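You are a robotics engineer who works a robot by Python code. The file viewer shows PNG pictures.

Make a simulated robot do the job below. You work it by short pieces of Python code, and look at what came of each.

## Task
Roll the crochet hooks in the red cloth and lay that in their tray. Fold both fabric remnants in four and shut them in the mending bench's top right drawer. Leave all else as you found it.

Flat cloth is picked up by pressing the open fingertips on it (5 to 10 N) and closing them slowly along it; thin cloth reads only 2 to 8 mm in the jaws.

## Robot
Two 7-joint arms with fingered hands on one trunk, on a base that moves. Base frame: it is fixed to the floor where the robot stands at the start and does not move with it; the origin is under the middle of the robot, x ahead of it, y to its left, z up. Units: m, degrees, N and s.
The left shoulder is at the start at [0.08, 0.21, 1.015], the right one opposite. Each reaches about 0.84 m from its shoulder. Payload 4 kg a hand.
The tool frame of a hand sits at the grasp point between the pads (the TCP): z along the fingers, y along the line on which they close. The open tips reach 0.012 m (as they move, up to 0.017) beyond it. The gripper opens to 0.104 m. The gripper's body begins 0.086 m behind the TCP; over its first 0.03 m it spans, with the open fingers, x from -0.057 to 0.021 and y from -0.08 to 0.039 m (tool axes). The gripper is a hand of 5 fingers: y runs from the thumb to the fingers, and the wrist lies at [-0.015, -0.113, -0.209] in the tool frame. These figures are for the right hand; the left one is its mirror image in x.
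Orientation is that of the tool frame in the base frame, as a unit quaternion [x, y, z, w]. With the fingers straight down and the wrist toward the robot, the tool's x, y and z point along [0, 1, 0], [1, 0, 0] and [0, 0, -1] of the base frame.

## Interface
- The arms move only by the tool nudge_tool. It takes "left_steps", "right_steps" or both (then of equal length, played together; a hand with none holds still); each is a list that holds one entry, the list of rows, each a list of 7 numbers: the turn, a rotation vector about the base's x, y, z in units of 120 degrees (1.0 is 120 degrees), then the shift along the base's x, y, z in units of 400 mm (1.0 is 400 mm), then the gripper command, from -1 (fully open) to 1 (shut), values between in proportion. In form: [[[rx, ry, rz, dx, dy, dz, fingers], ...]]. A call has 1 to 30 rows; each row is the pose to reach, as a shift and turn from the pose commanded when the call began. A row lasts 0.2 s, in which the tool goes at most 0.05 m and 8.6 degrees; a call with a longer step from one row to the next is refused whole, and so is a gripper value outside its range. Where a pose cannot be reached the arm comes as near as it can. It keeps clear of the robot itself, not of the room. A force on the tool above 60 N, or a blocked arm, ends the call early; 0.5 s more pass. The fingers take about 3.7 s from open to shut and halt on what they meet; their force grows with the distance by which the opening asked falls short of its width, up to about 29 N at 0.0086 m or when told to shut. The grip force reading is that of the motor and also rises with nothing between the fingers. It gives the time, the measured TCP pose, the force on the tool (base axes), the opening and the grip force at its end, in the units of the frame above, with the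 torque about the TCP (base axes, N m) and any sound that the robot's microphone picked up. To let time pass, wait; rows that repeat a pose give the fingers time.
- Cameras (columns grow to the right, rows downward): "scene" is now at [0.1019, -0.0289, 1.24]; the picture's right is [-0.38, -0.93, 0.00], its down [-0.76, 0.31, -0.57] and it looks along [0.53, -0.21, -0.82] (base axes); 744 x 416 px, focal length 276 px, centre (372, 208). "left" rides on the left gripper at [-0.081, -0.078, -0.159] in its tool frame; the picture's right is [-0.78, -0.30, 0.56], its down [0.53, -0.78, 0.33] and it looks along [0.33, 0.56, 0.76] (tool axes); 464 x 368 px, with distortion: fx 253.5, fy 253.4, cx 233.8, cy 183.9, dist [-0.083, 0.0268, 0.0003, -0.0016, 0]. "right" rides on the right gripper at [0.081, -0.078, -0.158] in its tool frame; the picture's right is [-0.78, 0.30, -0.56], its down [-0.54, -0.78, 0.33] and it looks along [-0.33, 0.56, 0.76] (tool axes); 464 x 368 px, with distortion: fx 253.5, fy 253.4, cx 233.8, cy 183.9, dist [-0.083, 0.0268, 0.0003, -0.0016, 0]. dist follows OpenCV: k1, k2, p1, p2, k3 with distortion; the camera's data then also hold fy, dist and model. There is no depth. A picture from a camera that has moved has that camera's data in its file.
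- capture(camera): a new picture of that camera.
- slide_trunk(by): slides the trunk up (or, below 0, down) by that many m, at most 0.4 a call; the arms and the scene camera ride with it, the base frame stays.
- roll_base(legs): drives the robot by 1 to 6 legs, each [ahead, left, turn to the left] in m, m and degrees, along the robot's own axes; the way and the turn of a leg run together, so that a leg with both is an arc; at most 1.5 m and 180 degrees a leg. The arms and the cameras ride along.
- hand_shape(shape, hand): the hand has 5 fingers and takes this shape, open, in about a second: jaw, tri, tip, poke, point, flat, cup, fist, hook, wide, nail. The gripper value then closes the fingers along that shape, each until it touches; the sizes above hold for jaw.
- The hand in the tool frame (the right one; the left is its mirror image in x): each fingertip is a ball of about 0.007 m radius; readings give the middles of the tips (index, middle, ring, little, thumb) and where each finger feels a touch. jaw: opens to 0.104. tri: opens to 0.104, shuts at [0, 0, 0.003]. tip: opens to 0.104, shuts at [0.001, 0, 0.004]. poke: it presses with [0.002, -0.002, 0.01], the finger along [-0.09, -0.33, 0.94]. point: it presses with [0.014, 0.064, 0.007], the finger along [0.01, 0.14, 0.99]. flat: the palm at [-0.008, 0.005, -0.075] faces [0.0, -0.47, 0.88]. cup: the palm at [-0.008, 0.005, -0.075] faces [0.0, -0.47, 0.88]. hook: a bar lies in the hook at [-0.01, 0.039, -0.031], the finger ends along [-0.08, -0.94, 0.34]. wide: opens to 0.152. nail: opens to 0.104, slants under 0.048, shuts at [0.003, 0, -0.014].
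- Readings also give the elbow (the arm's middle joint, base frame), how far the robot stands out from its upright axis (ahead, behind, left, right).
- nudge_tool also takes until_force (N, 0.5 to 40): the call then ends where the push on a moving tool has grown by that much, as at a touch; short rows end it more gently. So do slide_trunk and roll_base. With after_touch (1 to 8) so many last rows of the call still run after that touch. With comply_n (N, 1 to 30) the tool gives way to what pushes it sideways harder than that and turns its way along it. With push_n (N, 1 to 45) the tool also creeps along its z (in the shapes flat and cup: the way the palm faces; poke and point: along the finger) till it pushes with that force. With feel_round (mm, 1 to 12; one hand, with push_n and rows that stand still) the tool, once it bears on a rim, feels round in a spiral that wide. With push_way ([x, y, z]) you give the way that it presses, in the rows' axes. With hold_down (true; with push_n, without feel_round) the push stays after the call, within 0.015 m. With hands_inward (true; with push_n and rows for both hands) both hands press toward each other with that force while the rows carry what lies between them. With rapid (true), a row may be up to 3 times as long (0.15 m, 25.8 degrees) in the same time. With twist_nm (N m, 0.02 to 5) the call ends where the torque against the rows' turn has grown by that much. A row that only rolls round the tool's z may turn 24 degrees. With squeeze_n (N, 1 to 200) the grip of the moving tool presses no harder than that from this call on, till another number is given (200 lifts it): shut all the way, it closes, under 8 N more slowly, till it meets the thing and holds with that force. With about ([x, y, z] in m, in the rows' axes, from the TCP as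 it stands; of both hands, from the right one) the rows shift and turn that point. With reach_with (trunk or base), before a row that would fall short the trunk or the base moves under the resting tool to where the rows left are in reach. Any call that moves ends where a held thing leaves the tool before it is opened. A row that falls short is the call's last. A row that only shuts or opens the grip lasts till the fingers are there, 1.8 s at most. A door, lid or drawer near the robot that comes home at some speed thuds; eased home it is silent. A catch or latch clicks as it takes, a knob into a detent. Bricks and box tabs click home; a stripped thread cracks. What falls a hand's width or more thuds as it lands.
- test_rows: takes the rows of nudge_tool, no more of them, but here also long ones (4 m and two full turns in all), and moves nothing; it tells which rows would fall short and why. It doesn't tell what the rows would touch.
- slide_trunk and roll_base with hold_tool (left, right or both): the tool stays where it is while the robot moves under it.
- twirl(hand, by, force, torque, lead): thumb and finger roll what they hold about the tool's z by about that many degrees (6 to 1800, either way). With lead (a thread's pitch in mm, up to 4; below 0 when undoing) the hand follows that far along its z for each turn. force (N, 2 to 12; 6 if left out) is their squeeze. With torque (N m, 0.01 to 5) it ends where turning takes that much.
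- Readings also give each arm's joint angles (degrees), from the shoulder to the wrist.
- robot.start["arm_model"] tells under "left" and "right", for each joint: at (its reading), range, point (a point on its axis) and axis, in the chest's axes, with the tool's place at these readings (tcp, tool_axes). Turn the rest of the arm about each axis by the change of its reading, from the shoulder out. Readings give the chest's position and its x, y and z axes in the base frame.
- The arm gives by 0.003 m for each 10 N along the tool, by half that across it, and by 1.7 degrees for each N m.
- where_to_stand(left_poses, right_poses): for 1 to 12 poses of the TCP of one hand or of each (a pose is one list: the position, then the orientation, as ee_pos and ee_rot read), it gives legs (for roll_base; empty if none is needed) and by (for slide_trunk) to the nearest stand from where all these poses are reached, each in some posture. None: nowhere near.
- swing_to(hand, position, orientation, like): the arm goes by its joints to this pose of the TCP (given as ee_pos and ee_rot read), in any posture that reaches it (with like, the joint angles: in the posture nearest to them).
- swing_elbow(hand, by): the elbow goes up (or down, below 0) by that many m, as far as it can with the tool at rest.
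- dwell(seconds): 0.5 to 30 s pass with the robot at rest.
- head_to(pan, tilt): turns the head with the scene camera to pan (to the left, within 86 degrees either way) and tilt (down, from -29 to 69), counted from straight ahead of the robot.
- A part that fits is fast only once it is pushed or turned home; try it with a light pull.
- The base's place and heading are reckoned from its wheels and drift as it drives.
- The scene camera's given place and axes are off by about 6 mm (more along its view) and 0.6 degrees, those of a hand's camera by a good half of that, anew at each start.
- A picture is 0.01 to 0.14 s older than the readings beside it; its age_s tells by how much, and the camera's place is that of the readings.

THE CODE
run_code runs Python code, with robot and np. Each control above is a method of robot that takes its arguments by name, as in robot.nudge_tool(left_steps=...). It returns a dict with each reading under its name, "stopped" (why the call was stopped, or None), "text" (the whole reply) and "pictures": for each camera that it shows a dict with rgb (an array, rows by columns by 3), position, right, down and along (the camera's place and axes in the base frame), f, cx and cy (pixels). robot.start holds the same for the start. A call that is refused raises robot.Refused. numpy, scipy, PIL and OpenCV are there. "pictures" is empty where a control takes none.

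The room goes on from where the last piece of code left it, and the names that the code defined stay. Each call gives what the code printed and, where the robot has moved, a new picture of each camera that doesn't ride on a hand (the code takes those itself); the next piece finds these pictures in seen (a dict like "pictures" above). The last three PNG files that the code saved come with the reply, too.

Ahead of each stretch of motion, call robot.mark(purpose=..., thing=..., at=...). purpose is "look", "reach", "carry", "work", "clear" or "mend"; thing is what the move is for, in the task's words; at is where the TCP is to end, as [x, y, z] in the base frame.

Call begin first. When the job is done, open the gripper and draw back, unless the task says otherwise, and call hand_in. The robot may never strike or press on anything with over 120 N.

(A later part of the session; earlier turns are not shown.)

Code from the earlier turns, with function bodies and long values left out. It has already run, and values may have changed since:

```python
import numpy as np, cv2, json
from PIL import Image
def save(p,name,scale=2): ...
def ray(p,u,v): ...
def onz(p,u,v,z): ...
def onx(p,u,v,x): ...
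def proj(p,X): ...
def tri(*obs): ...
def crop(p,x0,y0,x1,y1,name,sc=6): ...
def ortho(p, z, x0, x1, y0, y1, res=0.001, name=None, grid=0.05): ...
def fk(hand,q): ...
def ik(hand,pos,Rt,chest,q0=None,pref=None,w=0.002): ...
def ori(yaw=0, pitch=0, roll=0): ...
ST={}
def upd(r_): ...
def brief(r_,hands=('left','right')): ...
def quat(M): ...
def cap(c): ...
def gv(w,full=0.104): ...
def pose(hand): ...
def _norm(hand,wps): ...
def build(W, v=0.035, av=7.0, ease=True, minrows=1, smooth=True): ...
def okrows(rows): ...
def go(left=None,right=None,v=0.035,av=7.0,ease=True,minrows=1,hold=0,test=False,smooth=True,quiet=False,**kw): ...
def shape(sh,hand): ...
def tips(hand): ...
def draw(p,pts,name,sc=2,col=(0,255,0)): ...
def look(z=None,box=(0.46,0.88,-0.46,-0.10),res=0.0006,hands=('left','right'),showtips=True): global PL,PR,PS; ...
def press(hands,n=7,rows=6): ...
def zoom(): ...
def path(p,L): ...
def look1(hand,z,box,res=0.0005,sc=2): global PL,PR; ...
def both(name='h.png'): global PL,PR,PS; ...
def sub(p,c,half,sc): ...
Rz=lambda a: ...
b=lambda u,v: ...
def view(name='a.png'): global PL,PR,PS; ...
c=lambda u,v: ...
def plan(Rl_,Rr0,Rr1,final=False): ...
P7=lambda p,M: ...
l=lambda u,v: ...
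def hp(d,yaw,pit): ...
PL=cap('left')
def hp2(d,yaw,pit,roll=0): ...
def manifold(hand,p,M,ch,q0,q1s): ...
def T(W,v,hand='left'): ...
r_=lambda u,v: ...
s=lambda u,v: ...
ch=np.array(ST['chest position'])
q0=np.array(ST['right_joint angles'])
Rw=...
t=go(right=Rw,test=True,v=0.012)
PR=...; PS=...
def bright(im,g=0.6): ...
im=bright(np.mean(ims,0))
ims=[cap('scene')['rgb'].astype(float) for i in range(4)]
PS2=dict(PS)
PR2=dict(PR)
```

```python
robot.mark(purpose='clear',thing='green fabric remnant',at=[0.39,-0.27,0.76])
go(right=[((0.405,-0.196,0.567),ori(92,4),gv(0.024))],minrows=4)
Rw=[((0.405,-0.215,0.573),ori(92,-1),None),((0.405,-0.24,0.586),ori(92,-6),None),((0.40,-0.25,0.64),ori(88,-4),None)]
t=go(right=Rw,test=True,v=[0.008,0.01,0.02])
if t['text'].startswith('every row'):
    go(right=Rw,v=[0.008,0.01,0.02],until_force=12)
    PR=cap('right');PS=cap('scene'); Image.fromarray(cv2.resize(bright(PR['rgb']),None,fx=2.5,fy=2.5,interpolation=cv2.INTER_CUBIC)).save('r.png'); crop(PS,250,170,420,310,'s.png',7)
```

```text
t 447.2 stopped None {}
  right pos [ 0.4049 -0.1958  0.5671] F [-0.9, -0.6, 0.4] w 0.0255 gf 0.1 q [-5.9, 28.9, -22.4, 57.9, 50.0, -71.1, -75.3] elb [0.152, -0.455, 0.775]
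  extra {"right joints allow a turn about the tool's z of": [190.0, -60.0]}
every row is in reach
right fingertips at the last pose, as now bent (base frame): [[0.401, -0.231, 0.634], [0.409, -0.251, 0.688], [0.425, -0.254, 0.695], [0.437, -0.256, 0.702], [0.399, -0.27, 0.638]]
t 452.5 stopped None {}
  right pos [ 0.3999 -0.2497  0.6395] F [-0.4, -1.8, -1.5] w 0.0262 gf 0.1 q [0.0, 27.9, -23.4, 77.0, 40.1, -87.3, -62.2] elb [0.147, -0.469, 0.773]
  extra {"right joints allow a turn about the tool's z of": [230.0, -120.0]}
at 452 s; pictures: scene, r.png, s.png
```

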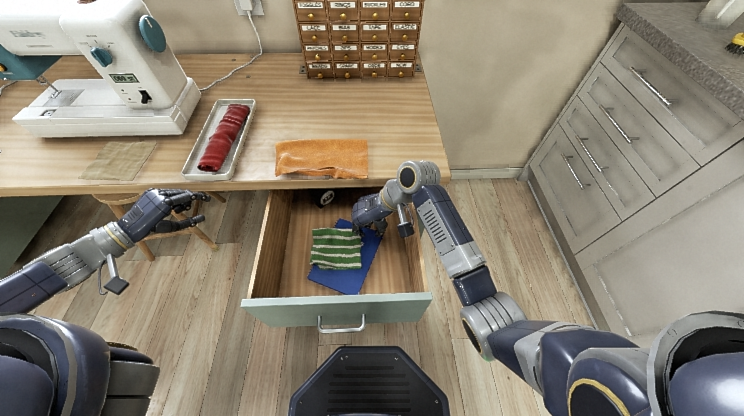

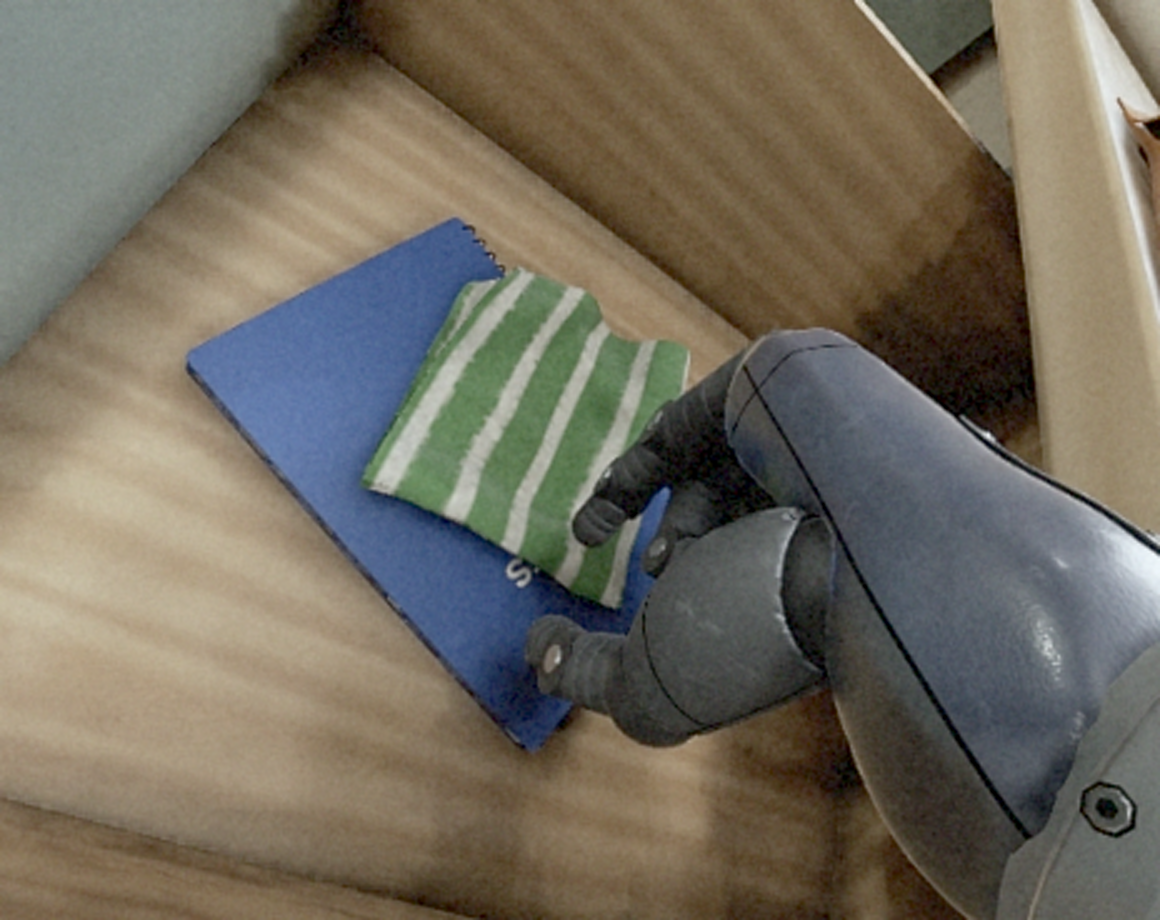

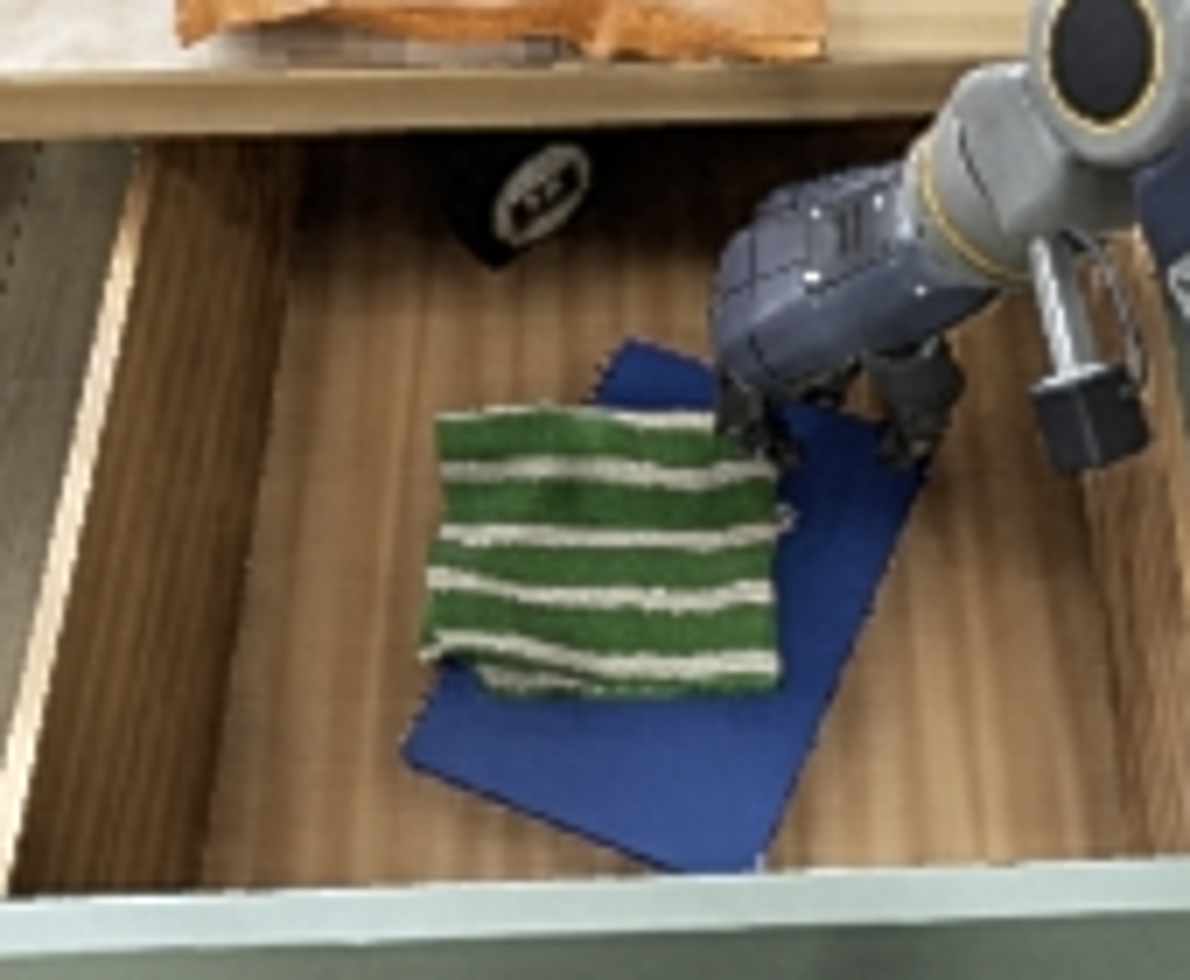

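```python
r_=lambda u,v:(PR,u/2.5-.5,v/2.5-.5); s=lambda u,v:(PS,250+u/7-.5+2.5,170+v/7-.5+1.5)
print('crease near',tri(r_(364,485),s(778,685)))
print('end near',tri(r_(517,268),s(422,652)))
print('bump',tri(r_(578,288),s(426,575)))
print('end far',tri(r_(688,345),s(437,415)))
Image.fromarray(ortho(PS,0.764,0.46,0.68,-0.30,0.06,0.0003,grid=0.02)).save('o.png')
L=[((0.42,0.08,0.84),ori(-55,30),gv(0.045)),((0.50,-0.04,0.86),ori(-78,10),gv(0.055)),((0.556,-0.125,0.81),ori(-89,0),gv(0.06))]
Rw=[((0.385,-0.29,0.77),ori(70,8),gv(0.02)),((0.30,-0.46,0.79),ori(40,25),gv(0.012)),((0.17,-0.47,0.69),ori(20,50),gv(0.012))]
t=go(left=L,right=Rw,test=True,v=0.035)
```

```text
crease near (array([ 0.3413, -0.2263,  0.5573]), [0.0035009811661602043, 0.003500981166160265])
end near (array([ 0.3541, -0.0838,  0.5531]), [0.004292697506126713, 0.004292697506126676])
bump (array([ 0.383 , -0.083 ,  0.5661]), [0.0025503478216440476, 0.0025503478216440056])
end far (array([ 0.4478, -0.081 ,  0.5804]), [0.002911654565351573, 0.0029116545653516696])
every row is in reach
left fingertips at the last pose, as now bent (base frame): [[0.556, -0.151, 0.806], [0.564, -0.121, 0.857], [0.581, -0.118, 0.865], [0.592, -0.117, 0.872], [0.556, -0.099, 0.807]]
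right fingertips at the last pose, as now bent (base frame): [[0.185, -0.465, 0.703], [0.137, -0.491, 0.717], [0.135, -0.51, 0.719], [0.132, -0.523, 0.722], [0.16, -0.474, 0.672]]
at 452 s; pictures: scene, o.png
```

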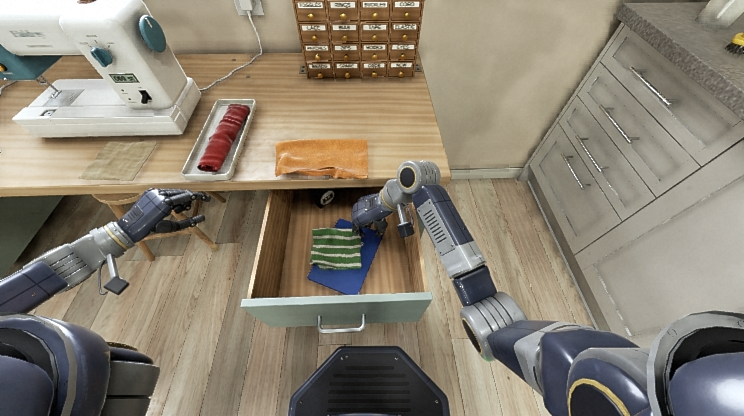

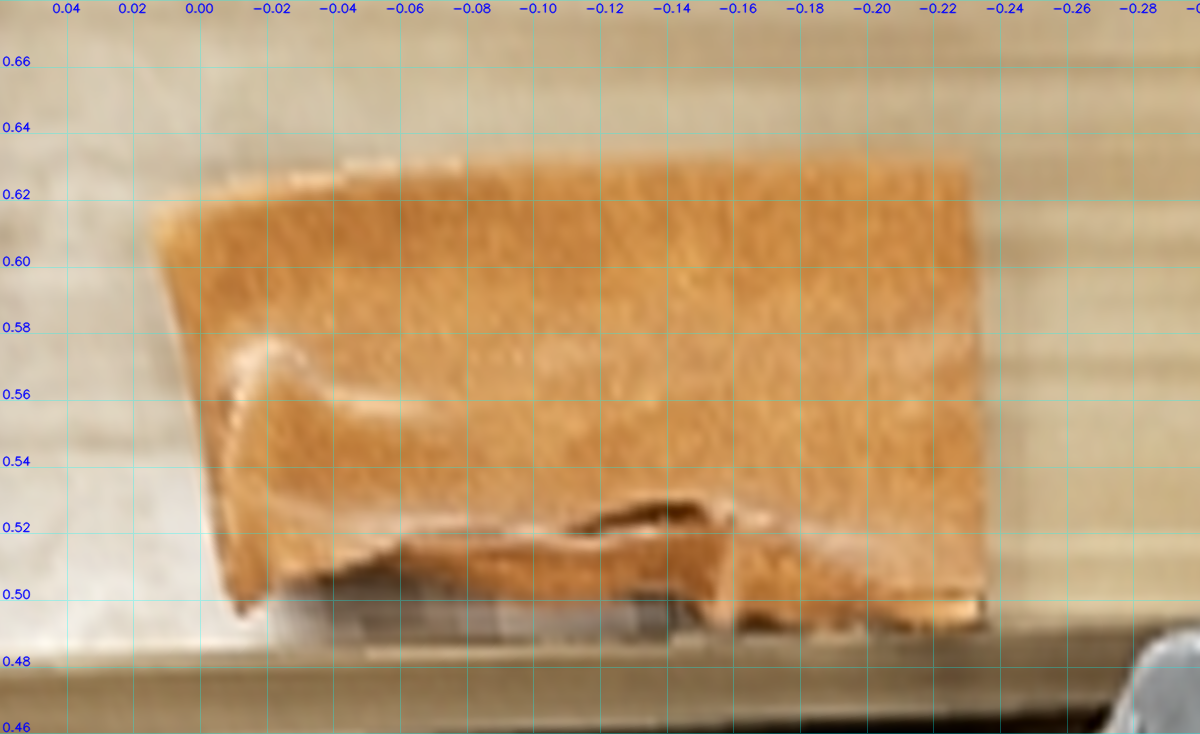

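```python
PRa=dict(PR); PRa['rgb']=bright(np.mean([cap('right')['rgb'].astype(float) for i in range(4)],0))
PSa=dict(PS); PSa['rgb']=bright(np.mean([cap('scene')['rgb'].astype(float) for i in range(4)],0),0.8)
PSa['position']=PS['position']+np.array([-0.006,-0.008,0])
rows=[]
for z in (0.545,0.56,0.575):
    rows.append(np.vstack([ortho(p,z,0.31,0.51,-0.25,-0.03,0.0004,grid=0.02) for p in (PSa,PRa)]))
Image.fromarray(np.hstack(rows)).save('o.png')
Image.fromarray(cv2.resize(PRa['rgb'][90:260,130:300],None,fx=6,fy=6,interpolation=cv2.INTER_CUBIC)).save('a.png')
```

```text
at 452 s; pictures: o.png, a.png
```

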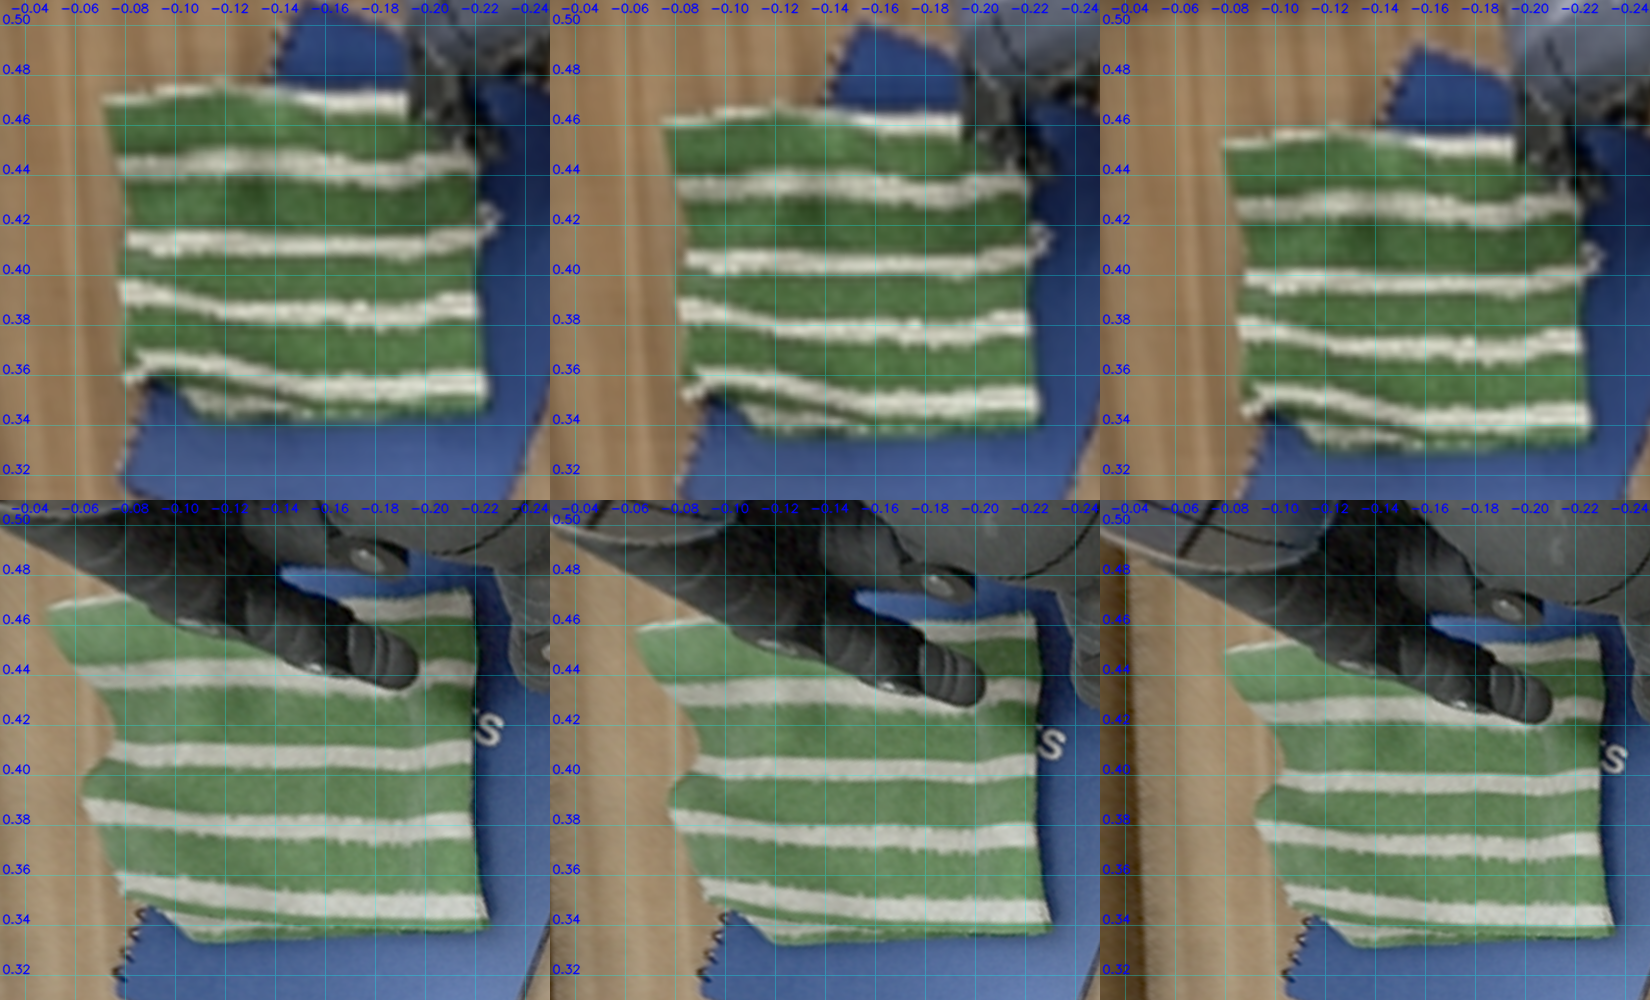

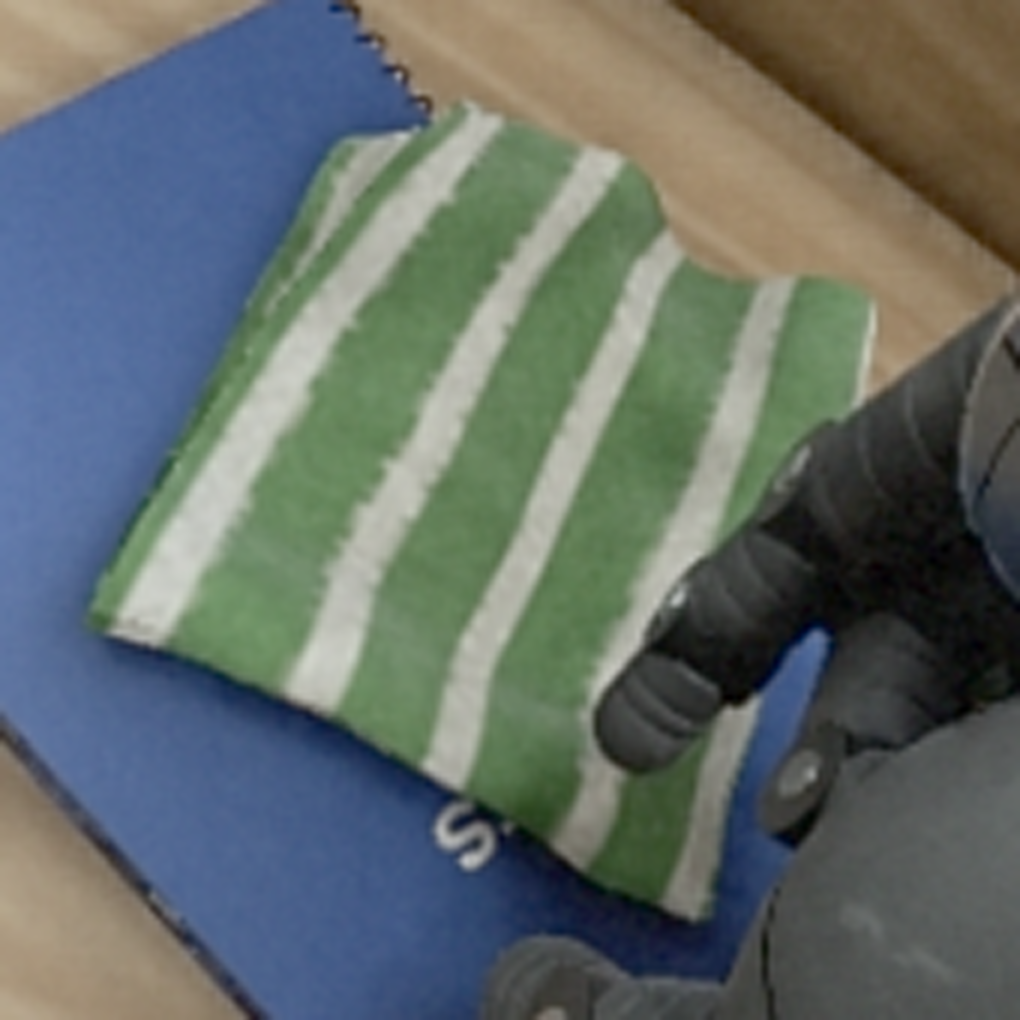

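```python
robot.mark(purpose='reach',thing='orange fabric remnant (middle, for the second fold)',at=[0.425,0.055,0.785])
L=[((0.425,0.055,0.785),ori(-78,4),gv(0.05))]
t=go(left=L,test=True)
if t['text'].startswith('every row'):
    go(left=L)
    PL=cap('left'); PLa=dict(PL); PLa['rgb']=np.mean([cap('left')['rgb'].astype(float) for i in range(4)],0).astype(np.uint8)
    save(PLa,'l.png',2)
    uv=proj(PL,np.array([[0.41,-0.12,0.55]]))[0].astype(int); print(uv)
    Image.fromarray(cv2.resize(bright(PLa['rgb'],0.8)[max(0,uv[1]-55):uv[1]+55,uv[0]-60:uv[0]+60],None,fx=9,fy=9,interpolation=cv2.INTER_CUBIC)).save('a.png')
```

```text
every row is in reach
left fingertips at the last pose, as now bent (base frame): [[0.43, 0.029, 0.783], [0.431, 0.064, 0.832], [0.447, 0.071, 0.839], [0.458, 0.074, 0.846], [0.42, 0.08, 0.78]]
t 455.6 stopped None {}
  left pos [0.4255 0.0554 0.7852] F [-2.1, 1.6, 0.2] w 0.0493 gf 0.0 q [62.0, 100.6, -118.1, 74.3, -25.1, 61.3, 86.4] elb [0.14, 0.226, 1.112]
  extra {"left joints allow a turn about the tool's z of": [160.0, 0.0]}
[309 168]
at 456 s; pictures: scene, l.png, a.png
```

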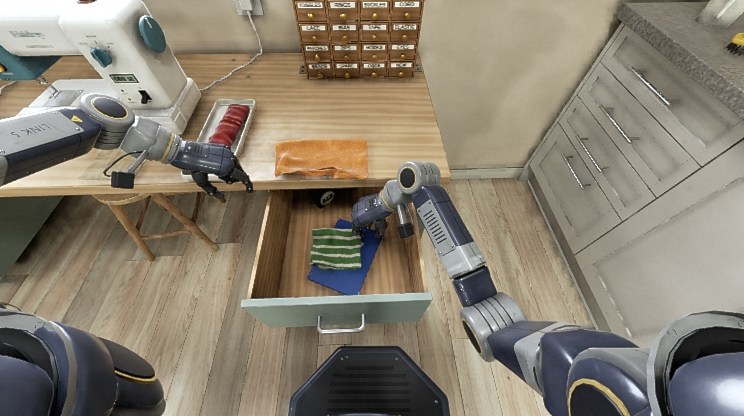

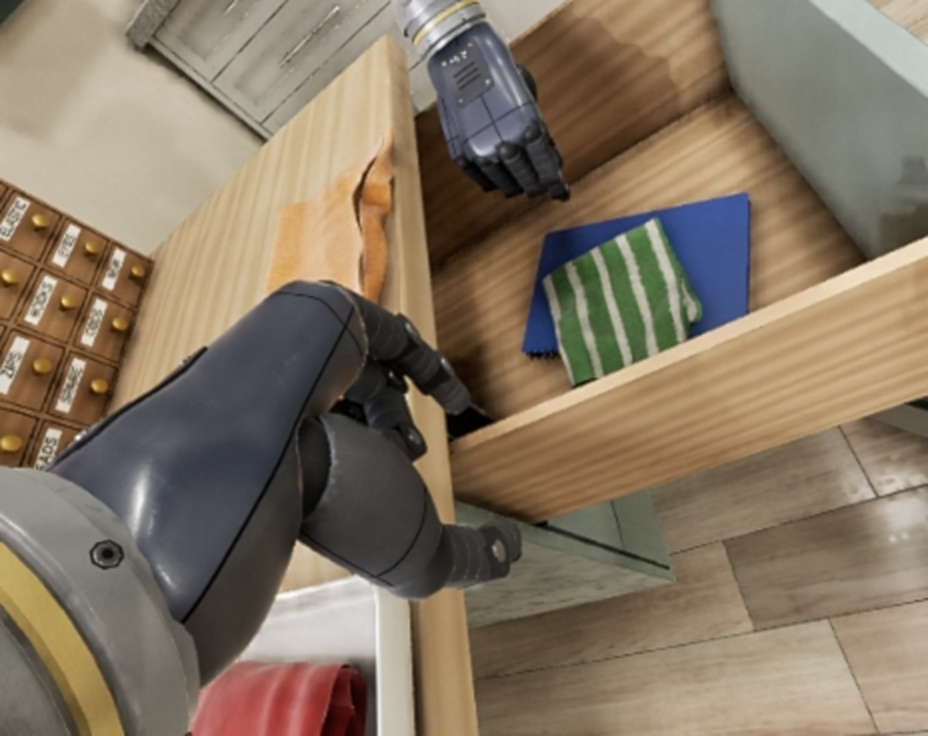

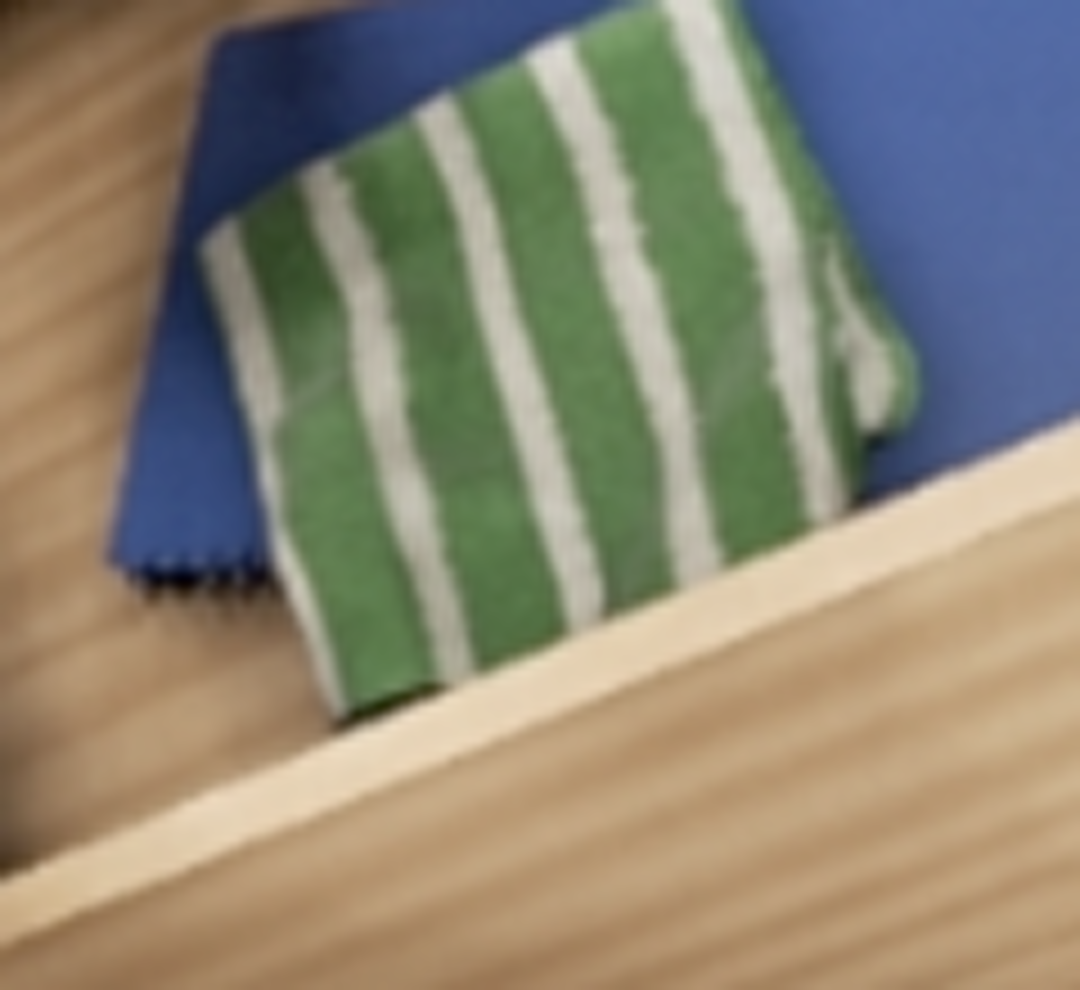

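```python
robot.mark(purpose='reach',thing='orange fabric remnant (middle, for the second fold)',at=[0.45,0.022,0.80])
go(left=[((0.45,0.022,0.80),ori(-80,3),gv(0.055))],v=0.02)
PL=cap('left'); PLa=dict(PL); PLa['rgb']=np.mean([cap('left')['rgb'].astype(float) for i in range(6)],0).astype(np.uint8)
uv=proj(PL,np.array([[0.41,-0.12,0.55]]))[0].astype(int); print(uv,PL['position'])
Image.fromarray(cv2.resize(bright(PLa['rgb'],0.7)[max(0,uv[1]-55):uv[1]+55,uv[0]-60:uv[0]+60],None,fx=9,fy=9,interpolation=cv2.INTER_CUBIC)).save('a.png')
```

```text
t 457.2 stopped None {}
  left pos [0.4498 0.0216 0.7994] F [0.1, -0.1, 0.9] w 0.0541 gf 0.1 q [56.4, 99.5, -112.8, 71.9, -30.9, 63.1, 93.4] elb [0.166, 0.215, 1.104]
  extra {"left joints allow a turn about the tool's z of": [180.0, 0.0]}
[324 180] [0.3553 0.093  0.9548]
at 457 s; pictures: scene, a.png
```

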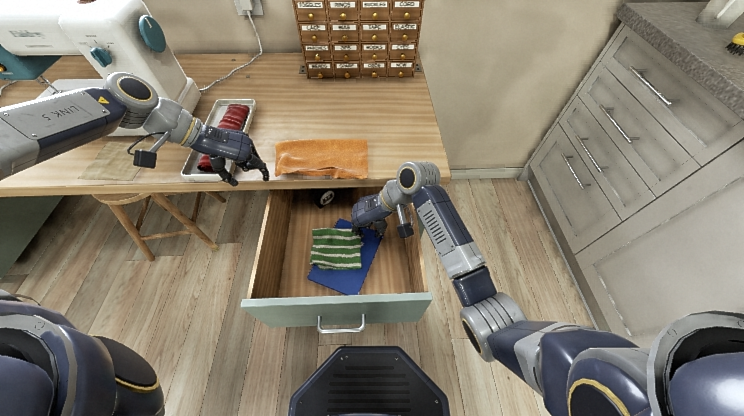

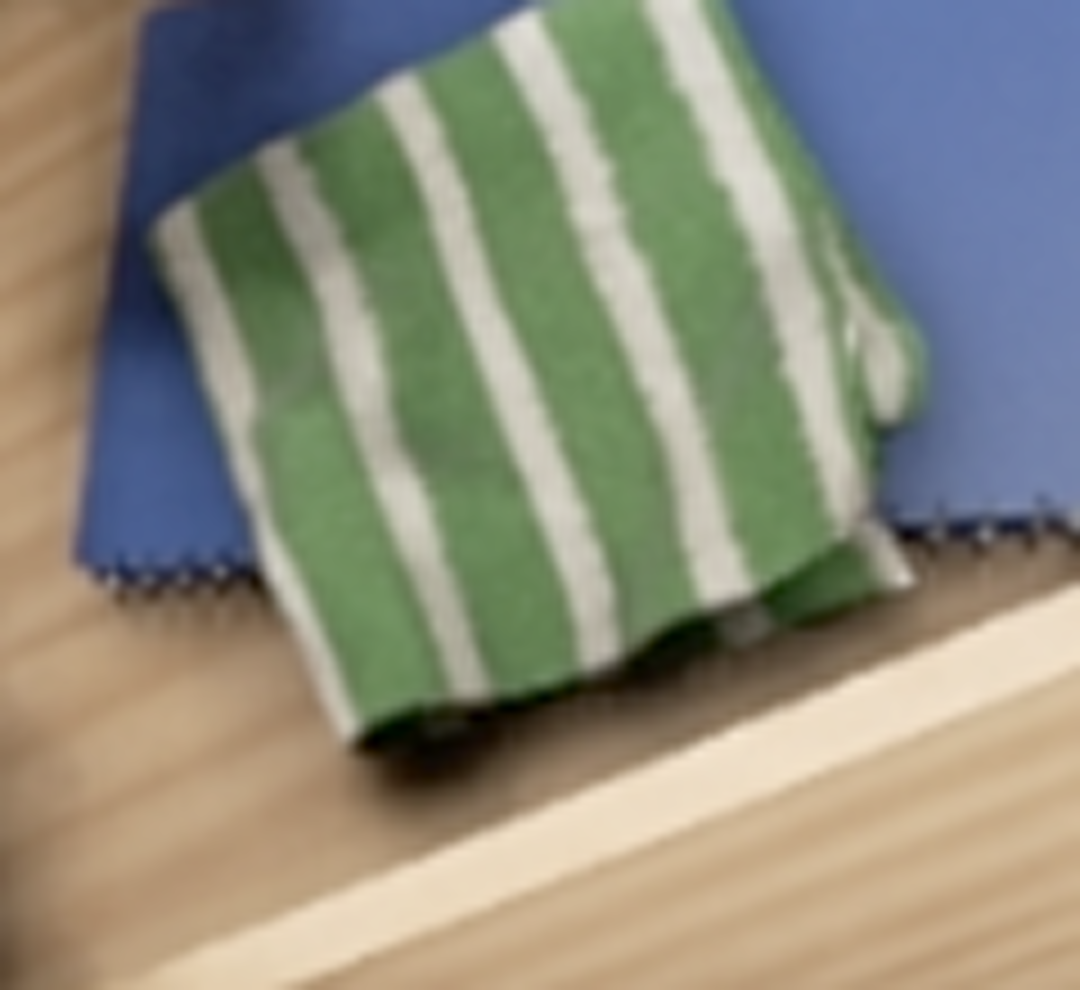

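```python
robot.mark(purpose='mend',thing='green fabric remnant (free the tucked end)',at=[0.403,-0.219,0.556])
Rw=[((0.402,-0.226,0.60),ori(90,3),gv(0.03)),((0.403,-0.219,0.574),ori(90,6),gv(0.03))]
go(right=Rw,v=0.014)
look1('right',0.55,(0.32,0.49,-0.28,-0.10),res=0.0003)
```

```text
t 459.2 stopped None {}
  right pos [ 0.4035 -0.219   0.574 ] F [-1.0, -0.3, -1.6] w 0.0306 gf 0.1 q [-1.9, 25.6, -20.7, 62.6, 50.7, -73.5, -77.0] elb [0.136, -0.464, 0.768]
  extra {"right joints allow a turn about the tool's z of": [220.0, -80.0]}
at 459 s; pictures: scene, h.png, o.png
```

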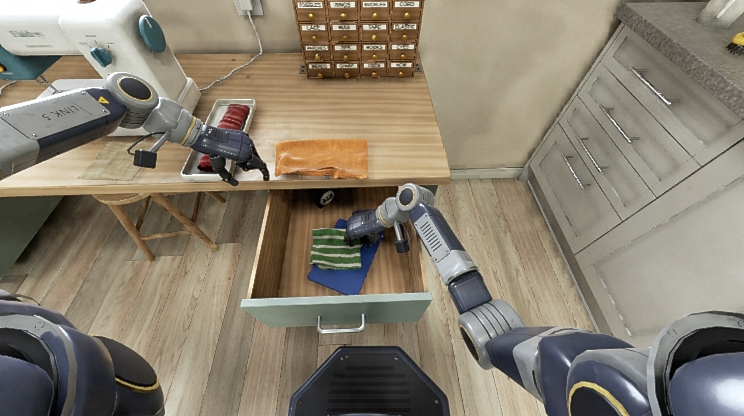

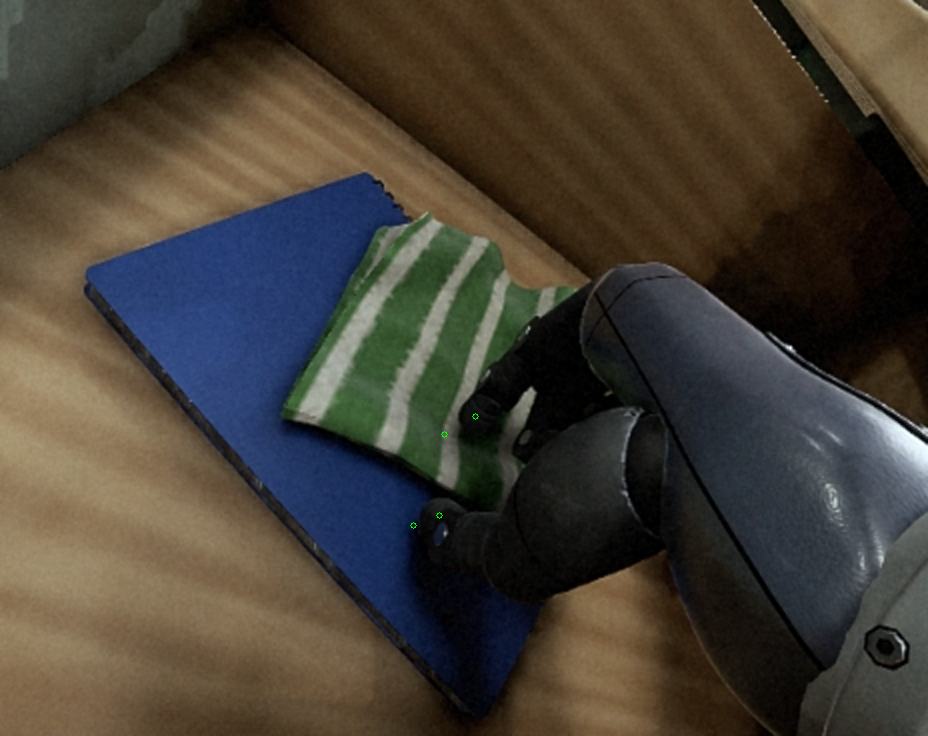

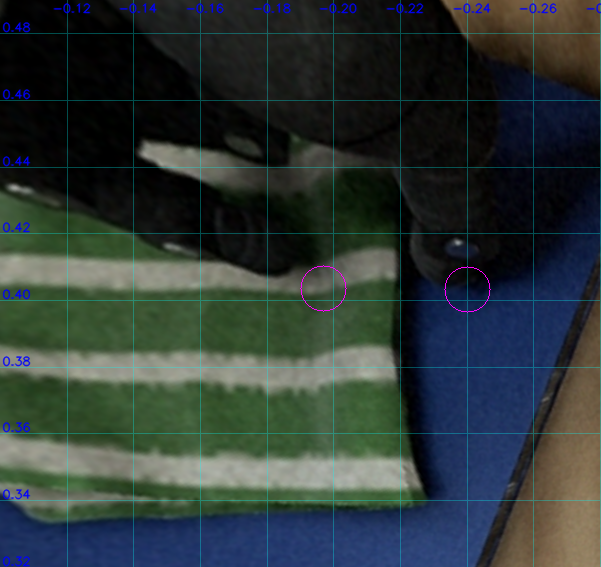

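```python
go(right=[((0.408,-0.217,0.561),None,None)],v=0.006)
r=press(['right'],4,5)
r=go(right=[(None,None,gv(0.014))],minrows=6,push_n=4,squeeze_n=14)
r=go(right=[(None,None,1.0)],minrows=2,hold=3,push_n=3,squeeze_n=14)
PR=cap('right'); Image.fromarray(cv2.resize(bright(PR['rgb']),None,fx=2.5,fy=2.5,interpolation=cv2.INTER_CUBIC)).save('r.png')
PS=cap('scene'); crop(PS,250,170,420,310,'s.png',7)
```

```text
t 460.5 stopped None {}
  right pos [ 0.4081 -0.2176  0.5615] F [-0.3, -3.0, 0.7] w 0.0306 gf 0.1 q [-2.6, 26.5, -20.5, 58.9, 51.5, -71.5, -79.0] elb [0.141, -0.462, 0.77]
  extra {"right joints allow a turn about the tool's z of": [210.0, -60.0]}
t 461.9 stopped None {}
  right pos [ 0.4084 -0.2167  0.56  ] F [0.4, -2.9, 4.9] w 0.0313 gf 0.1 q [-2.8, 26.7, -20.5, 58.3, 51.7, -71.1, -79.4] elb [0.142, -0.462, 0.771]
  extra {'left_mean force': [0.07, 0.03, 1.1], 'right_mean force': [0.56, -2.97, 1.7], 'right_touch': [None, None, None, None, [0.0041, -0.0265, 0.0122]], "right joints allow a turn about the tool's z of": [210.0, -60.0], 'the right wrist leant on something, up to 8 N': ''}
t 464.0 stopped None {}
  right pos [ 0.4083 -0.2161  0.5591] F [0.2, -2.7, 5.5] w 0.0146 gf 0.0 q [-2.9, 26.7, -20.5, 58.1, 51.6, -70.9, -79.4] elb [0.142, -0.462, 0.771]
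  extra {'left_mean force': [-0.03, 0.32, 1.73], 'right_mean force': [-0.25, -2.99, 3.11], 'right_touch': [None, None, None, None, [0.0029, -0.0178, 0.0121]], "right joints allow a turn about the tool's z of": [200.0, -60.0], 'the right wrist leant on something, up to 12 N': ''}
t 466.4 stopped None {}
  right pos [ 0.4086 -0.2153  0.5592] F [0.9, -1.5, 4.1] w 0.0075 gf 14.2 q [-2.9, 26.7, -20.5, 58.1, 51.8, -70.9, -79.6] elb [0.142, -0.462, 0.77]
  extra {'left_mean force': [0.47, 0.34, 0.88], 'right_mean force': [-0.01, -1.85, 3.98], "right joints allow a turn about the tool's z of": [200.0, -60.0], 'the right wrist leant on something, up to 14 N': ''}
at 466 s; pictures: scene, r.png, s.png
```

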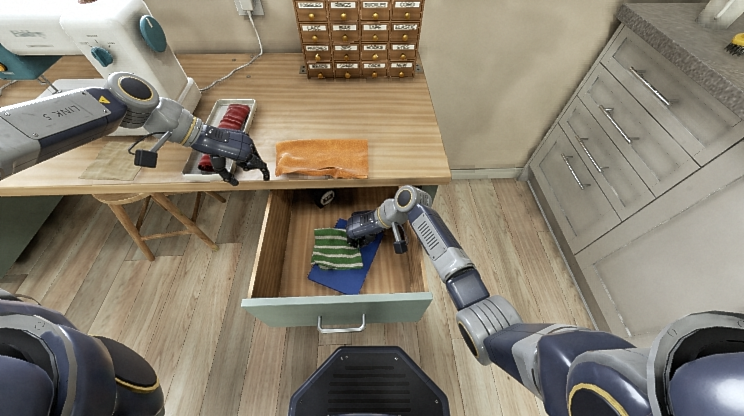

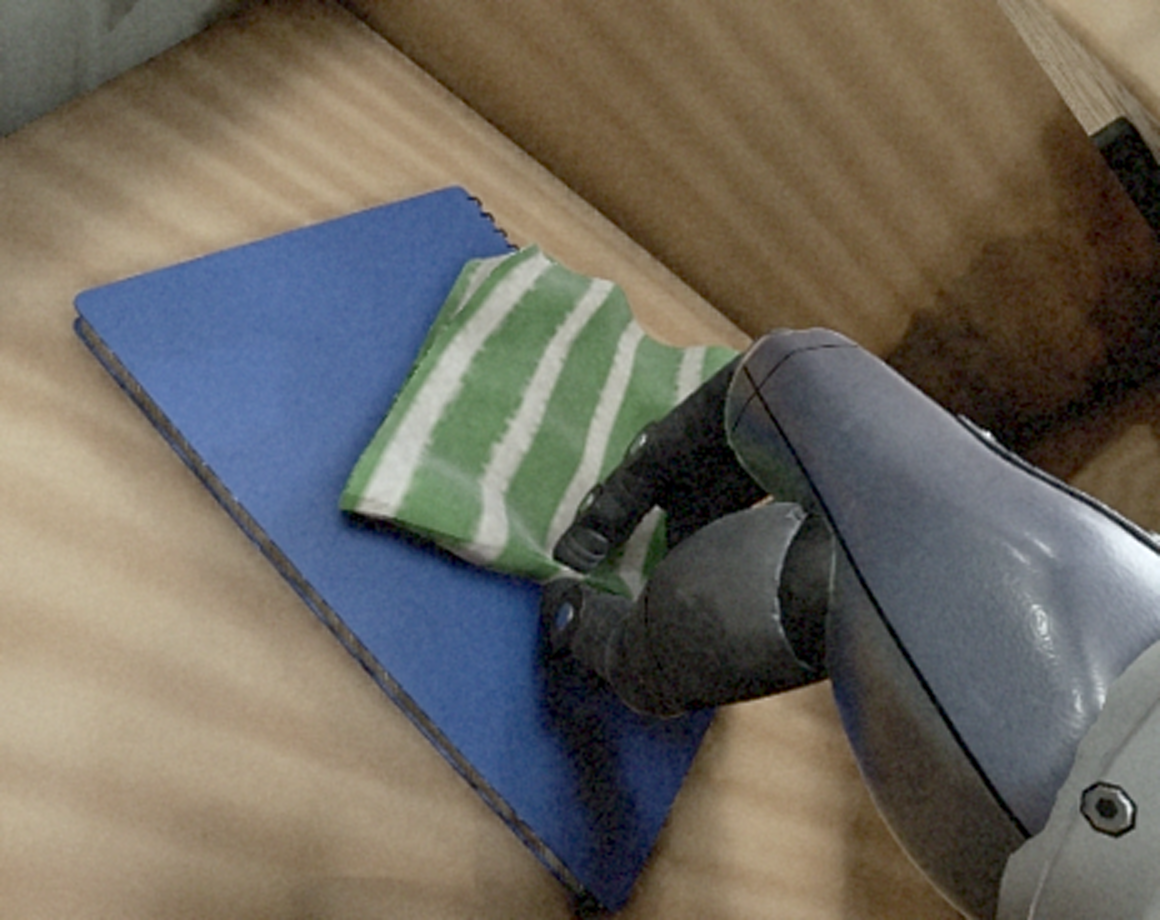

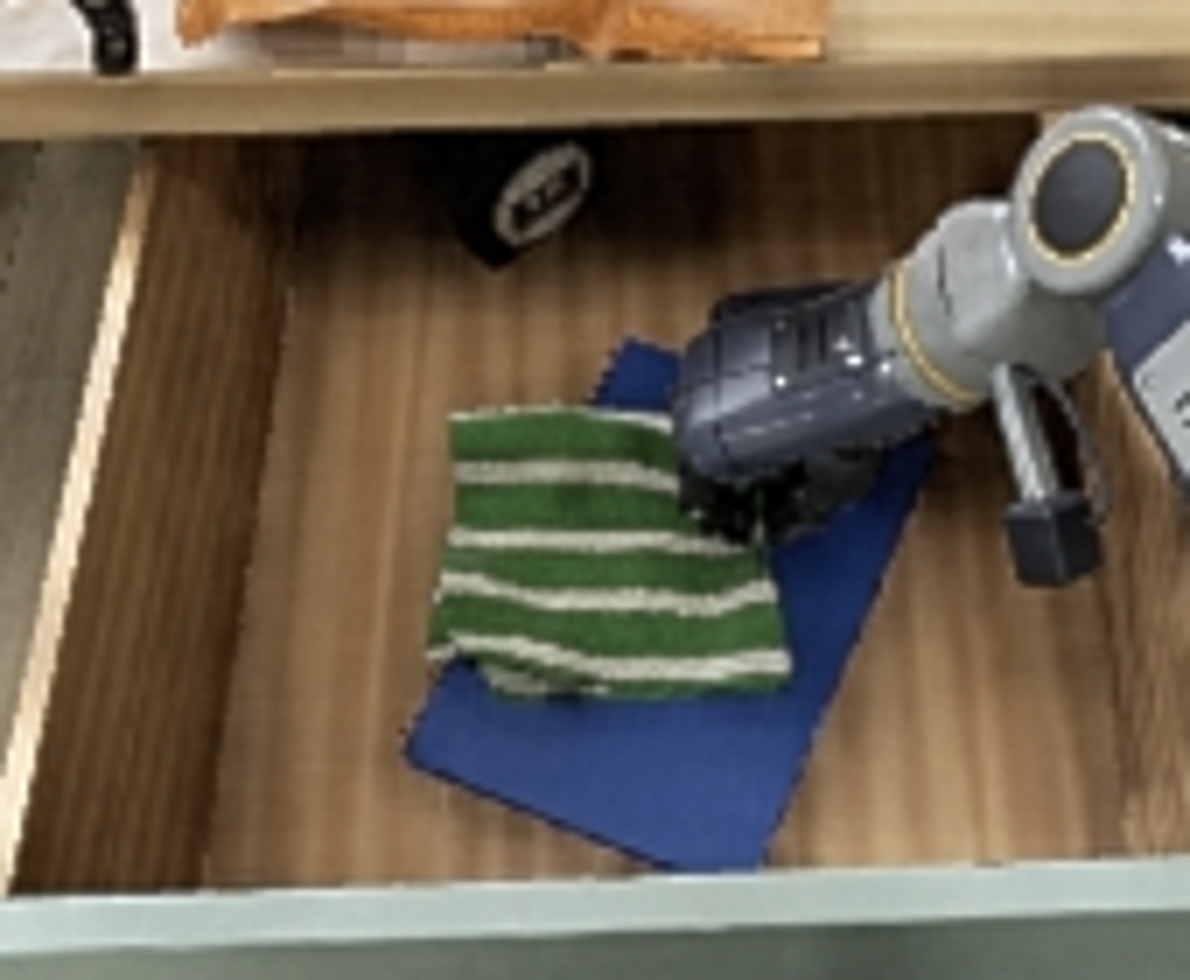

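```python
robot.mark(purpose='mend',thing='green fabric remnant (hang it to free the tucked end)',at=[0.405,-0.255,0.725])
Rw=[((0.408,-0.212,0.585),ori(90,1),None),((0.407,-0.215,0.66),ori(90,0),None),((0.405,-0.255,0.725),ori(90,-6),None)]
t=go(right=Rw,test=True,v=[0.008,0.016,0.016])
if t['text'].startswith('every row'):
    go(right=Rw,v=[0.008,0.016,0.016])
    both(); crop(PS,290,150,440,300,'s.png',7)
```

```text
every row is in reach
right fingertips at the last pose, as now bent (base frame): [[0.401, -0.25, 0.719], [0.413, -0.253, 0.781], [0.429, -0.254, 0.787], [0.441, -0.254, 0.794], [0.403, -0.266, 0.721]]
t 469.8 stopped None {}
  right pos [ 0.4045 -0.2562  0.7223] F [-0.3, 0.5, -0.4] w 0.0071 gf 14.1 q [-0.5, 36.0, -22.6, 83.2, 42.4, -100.0, -54.8] elb [0.185, -0.467, 0.793]
  extra {"right joints allow a turn about the tool's z of": [240.0, -130.0], 'the right wrist leant on something, up to 8 N': ''}
at 471 s; pictures: scene, h.png, s.png
```

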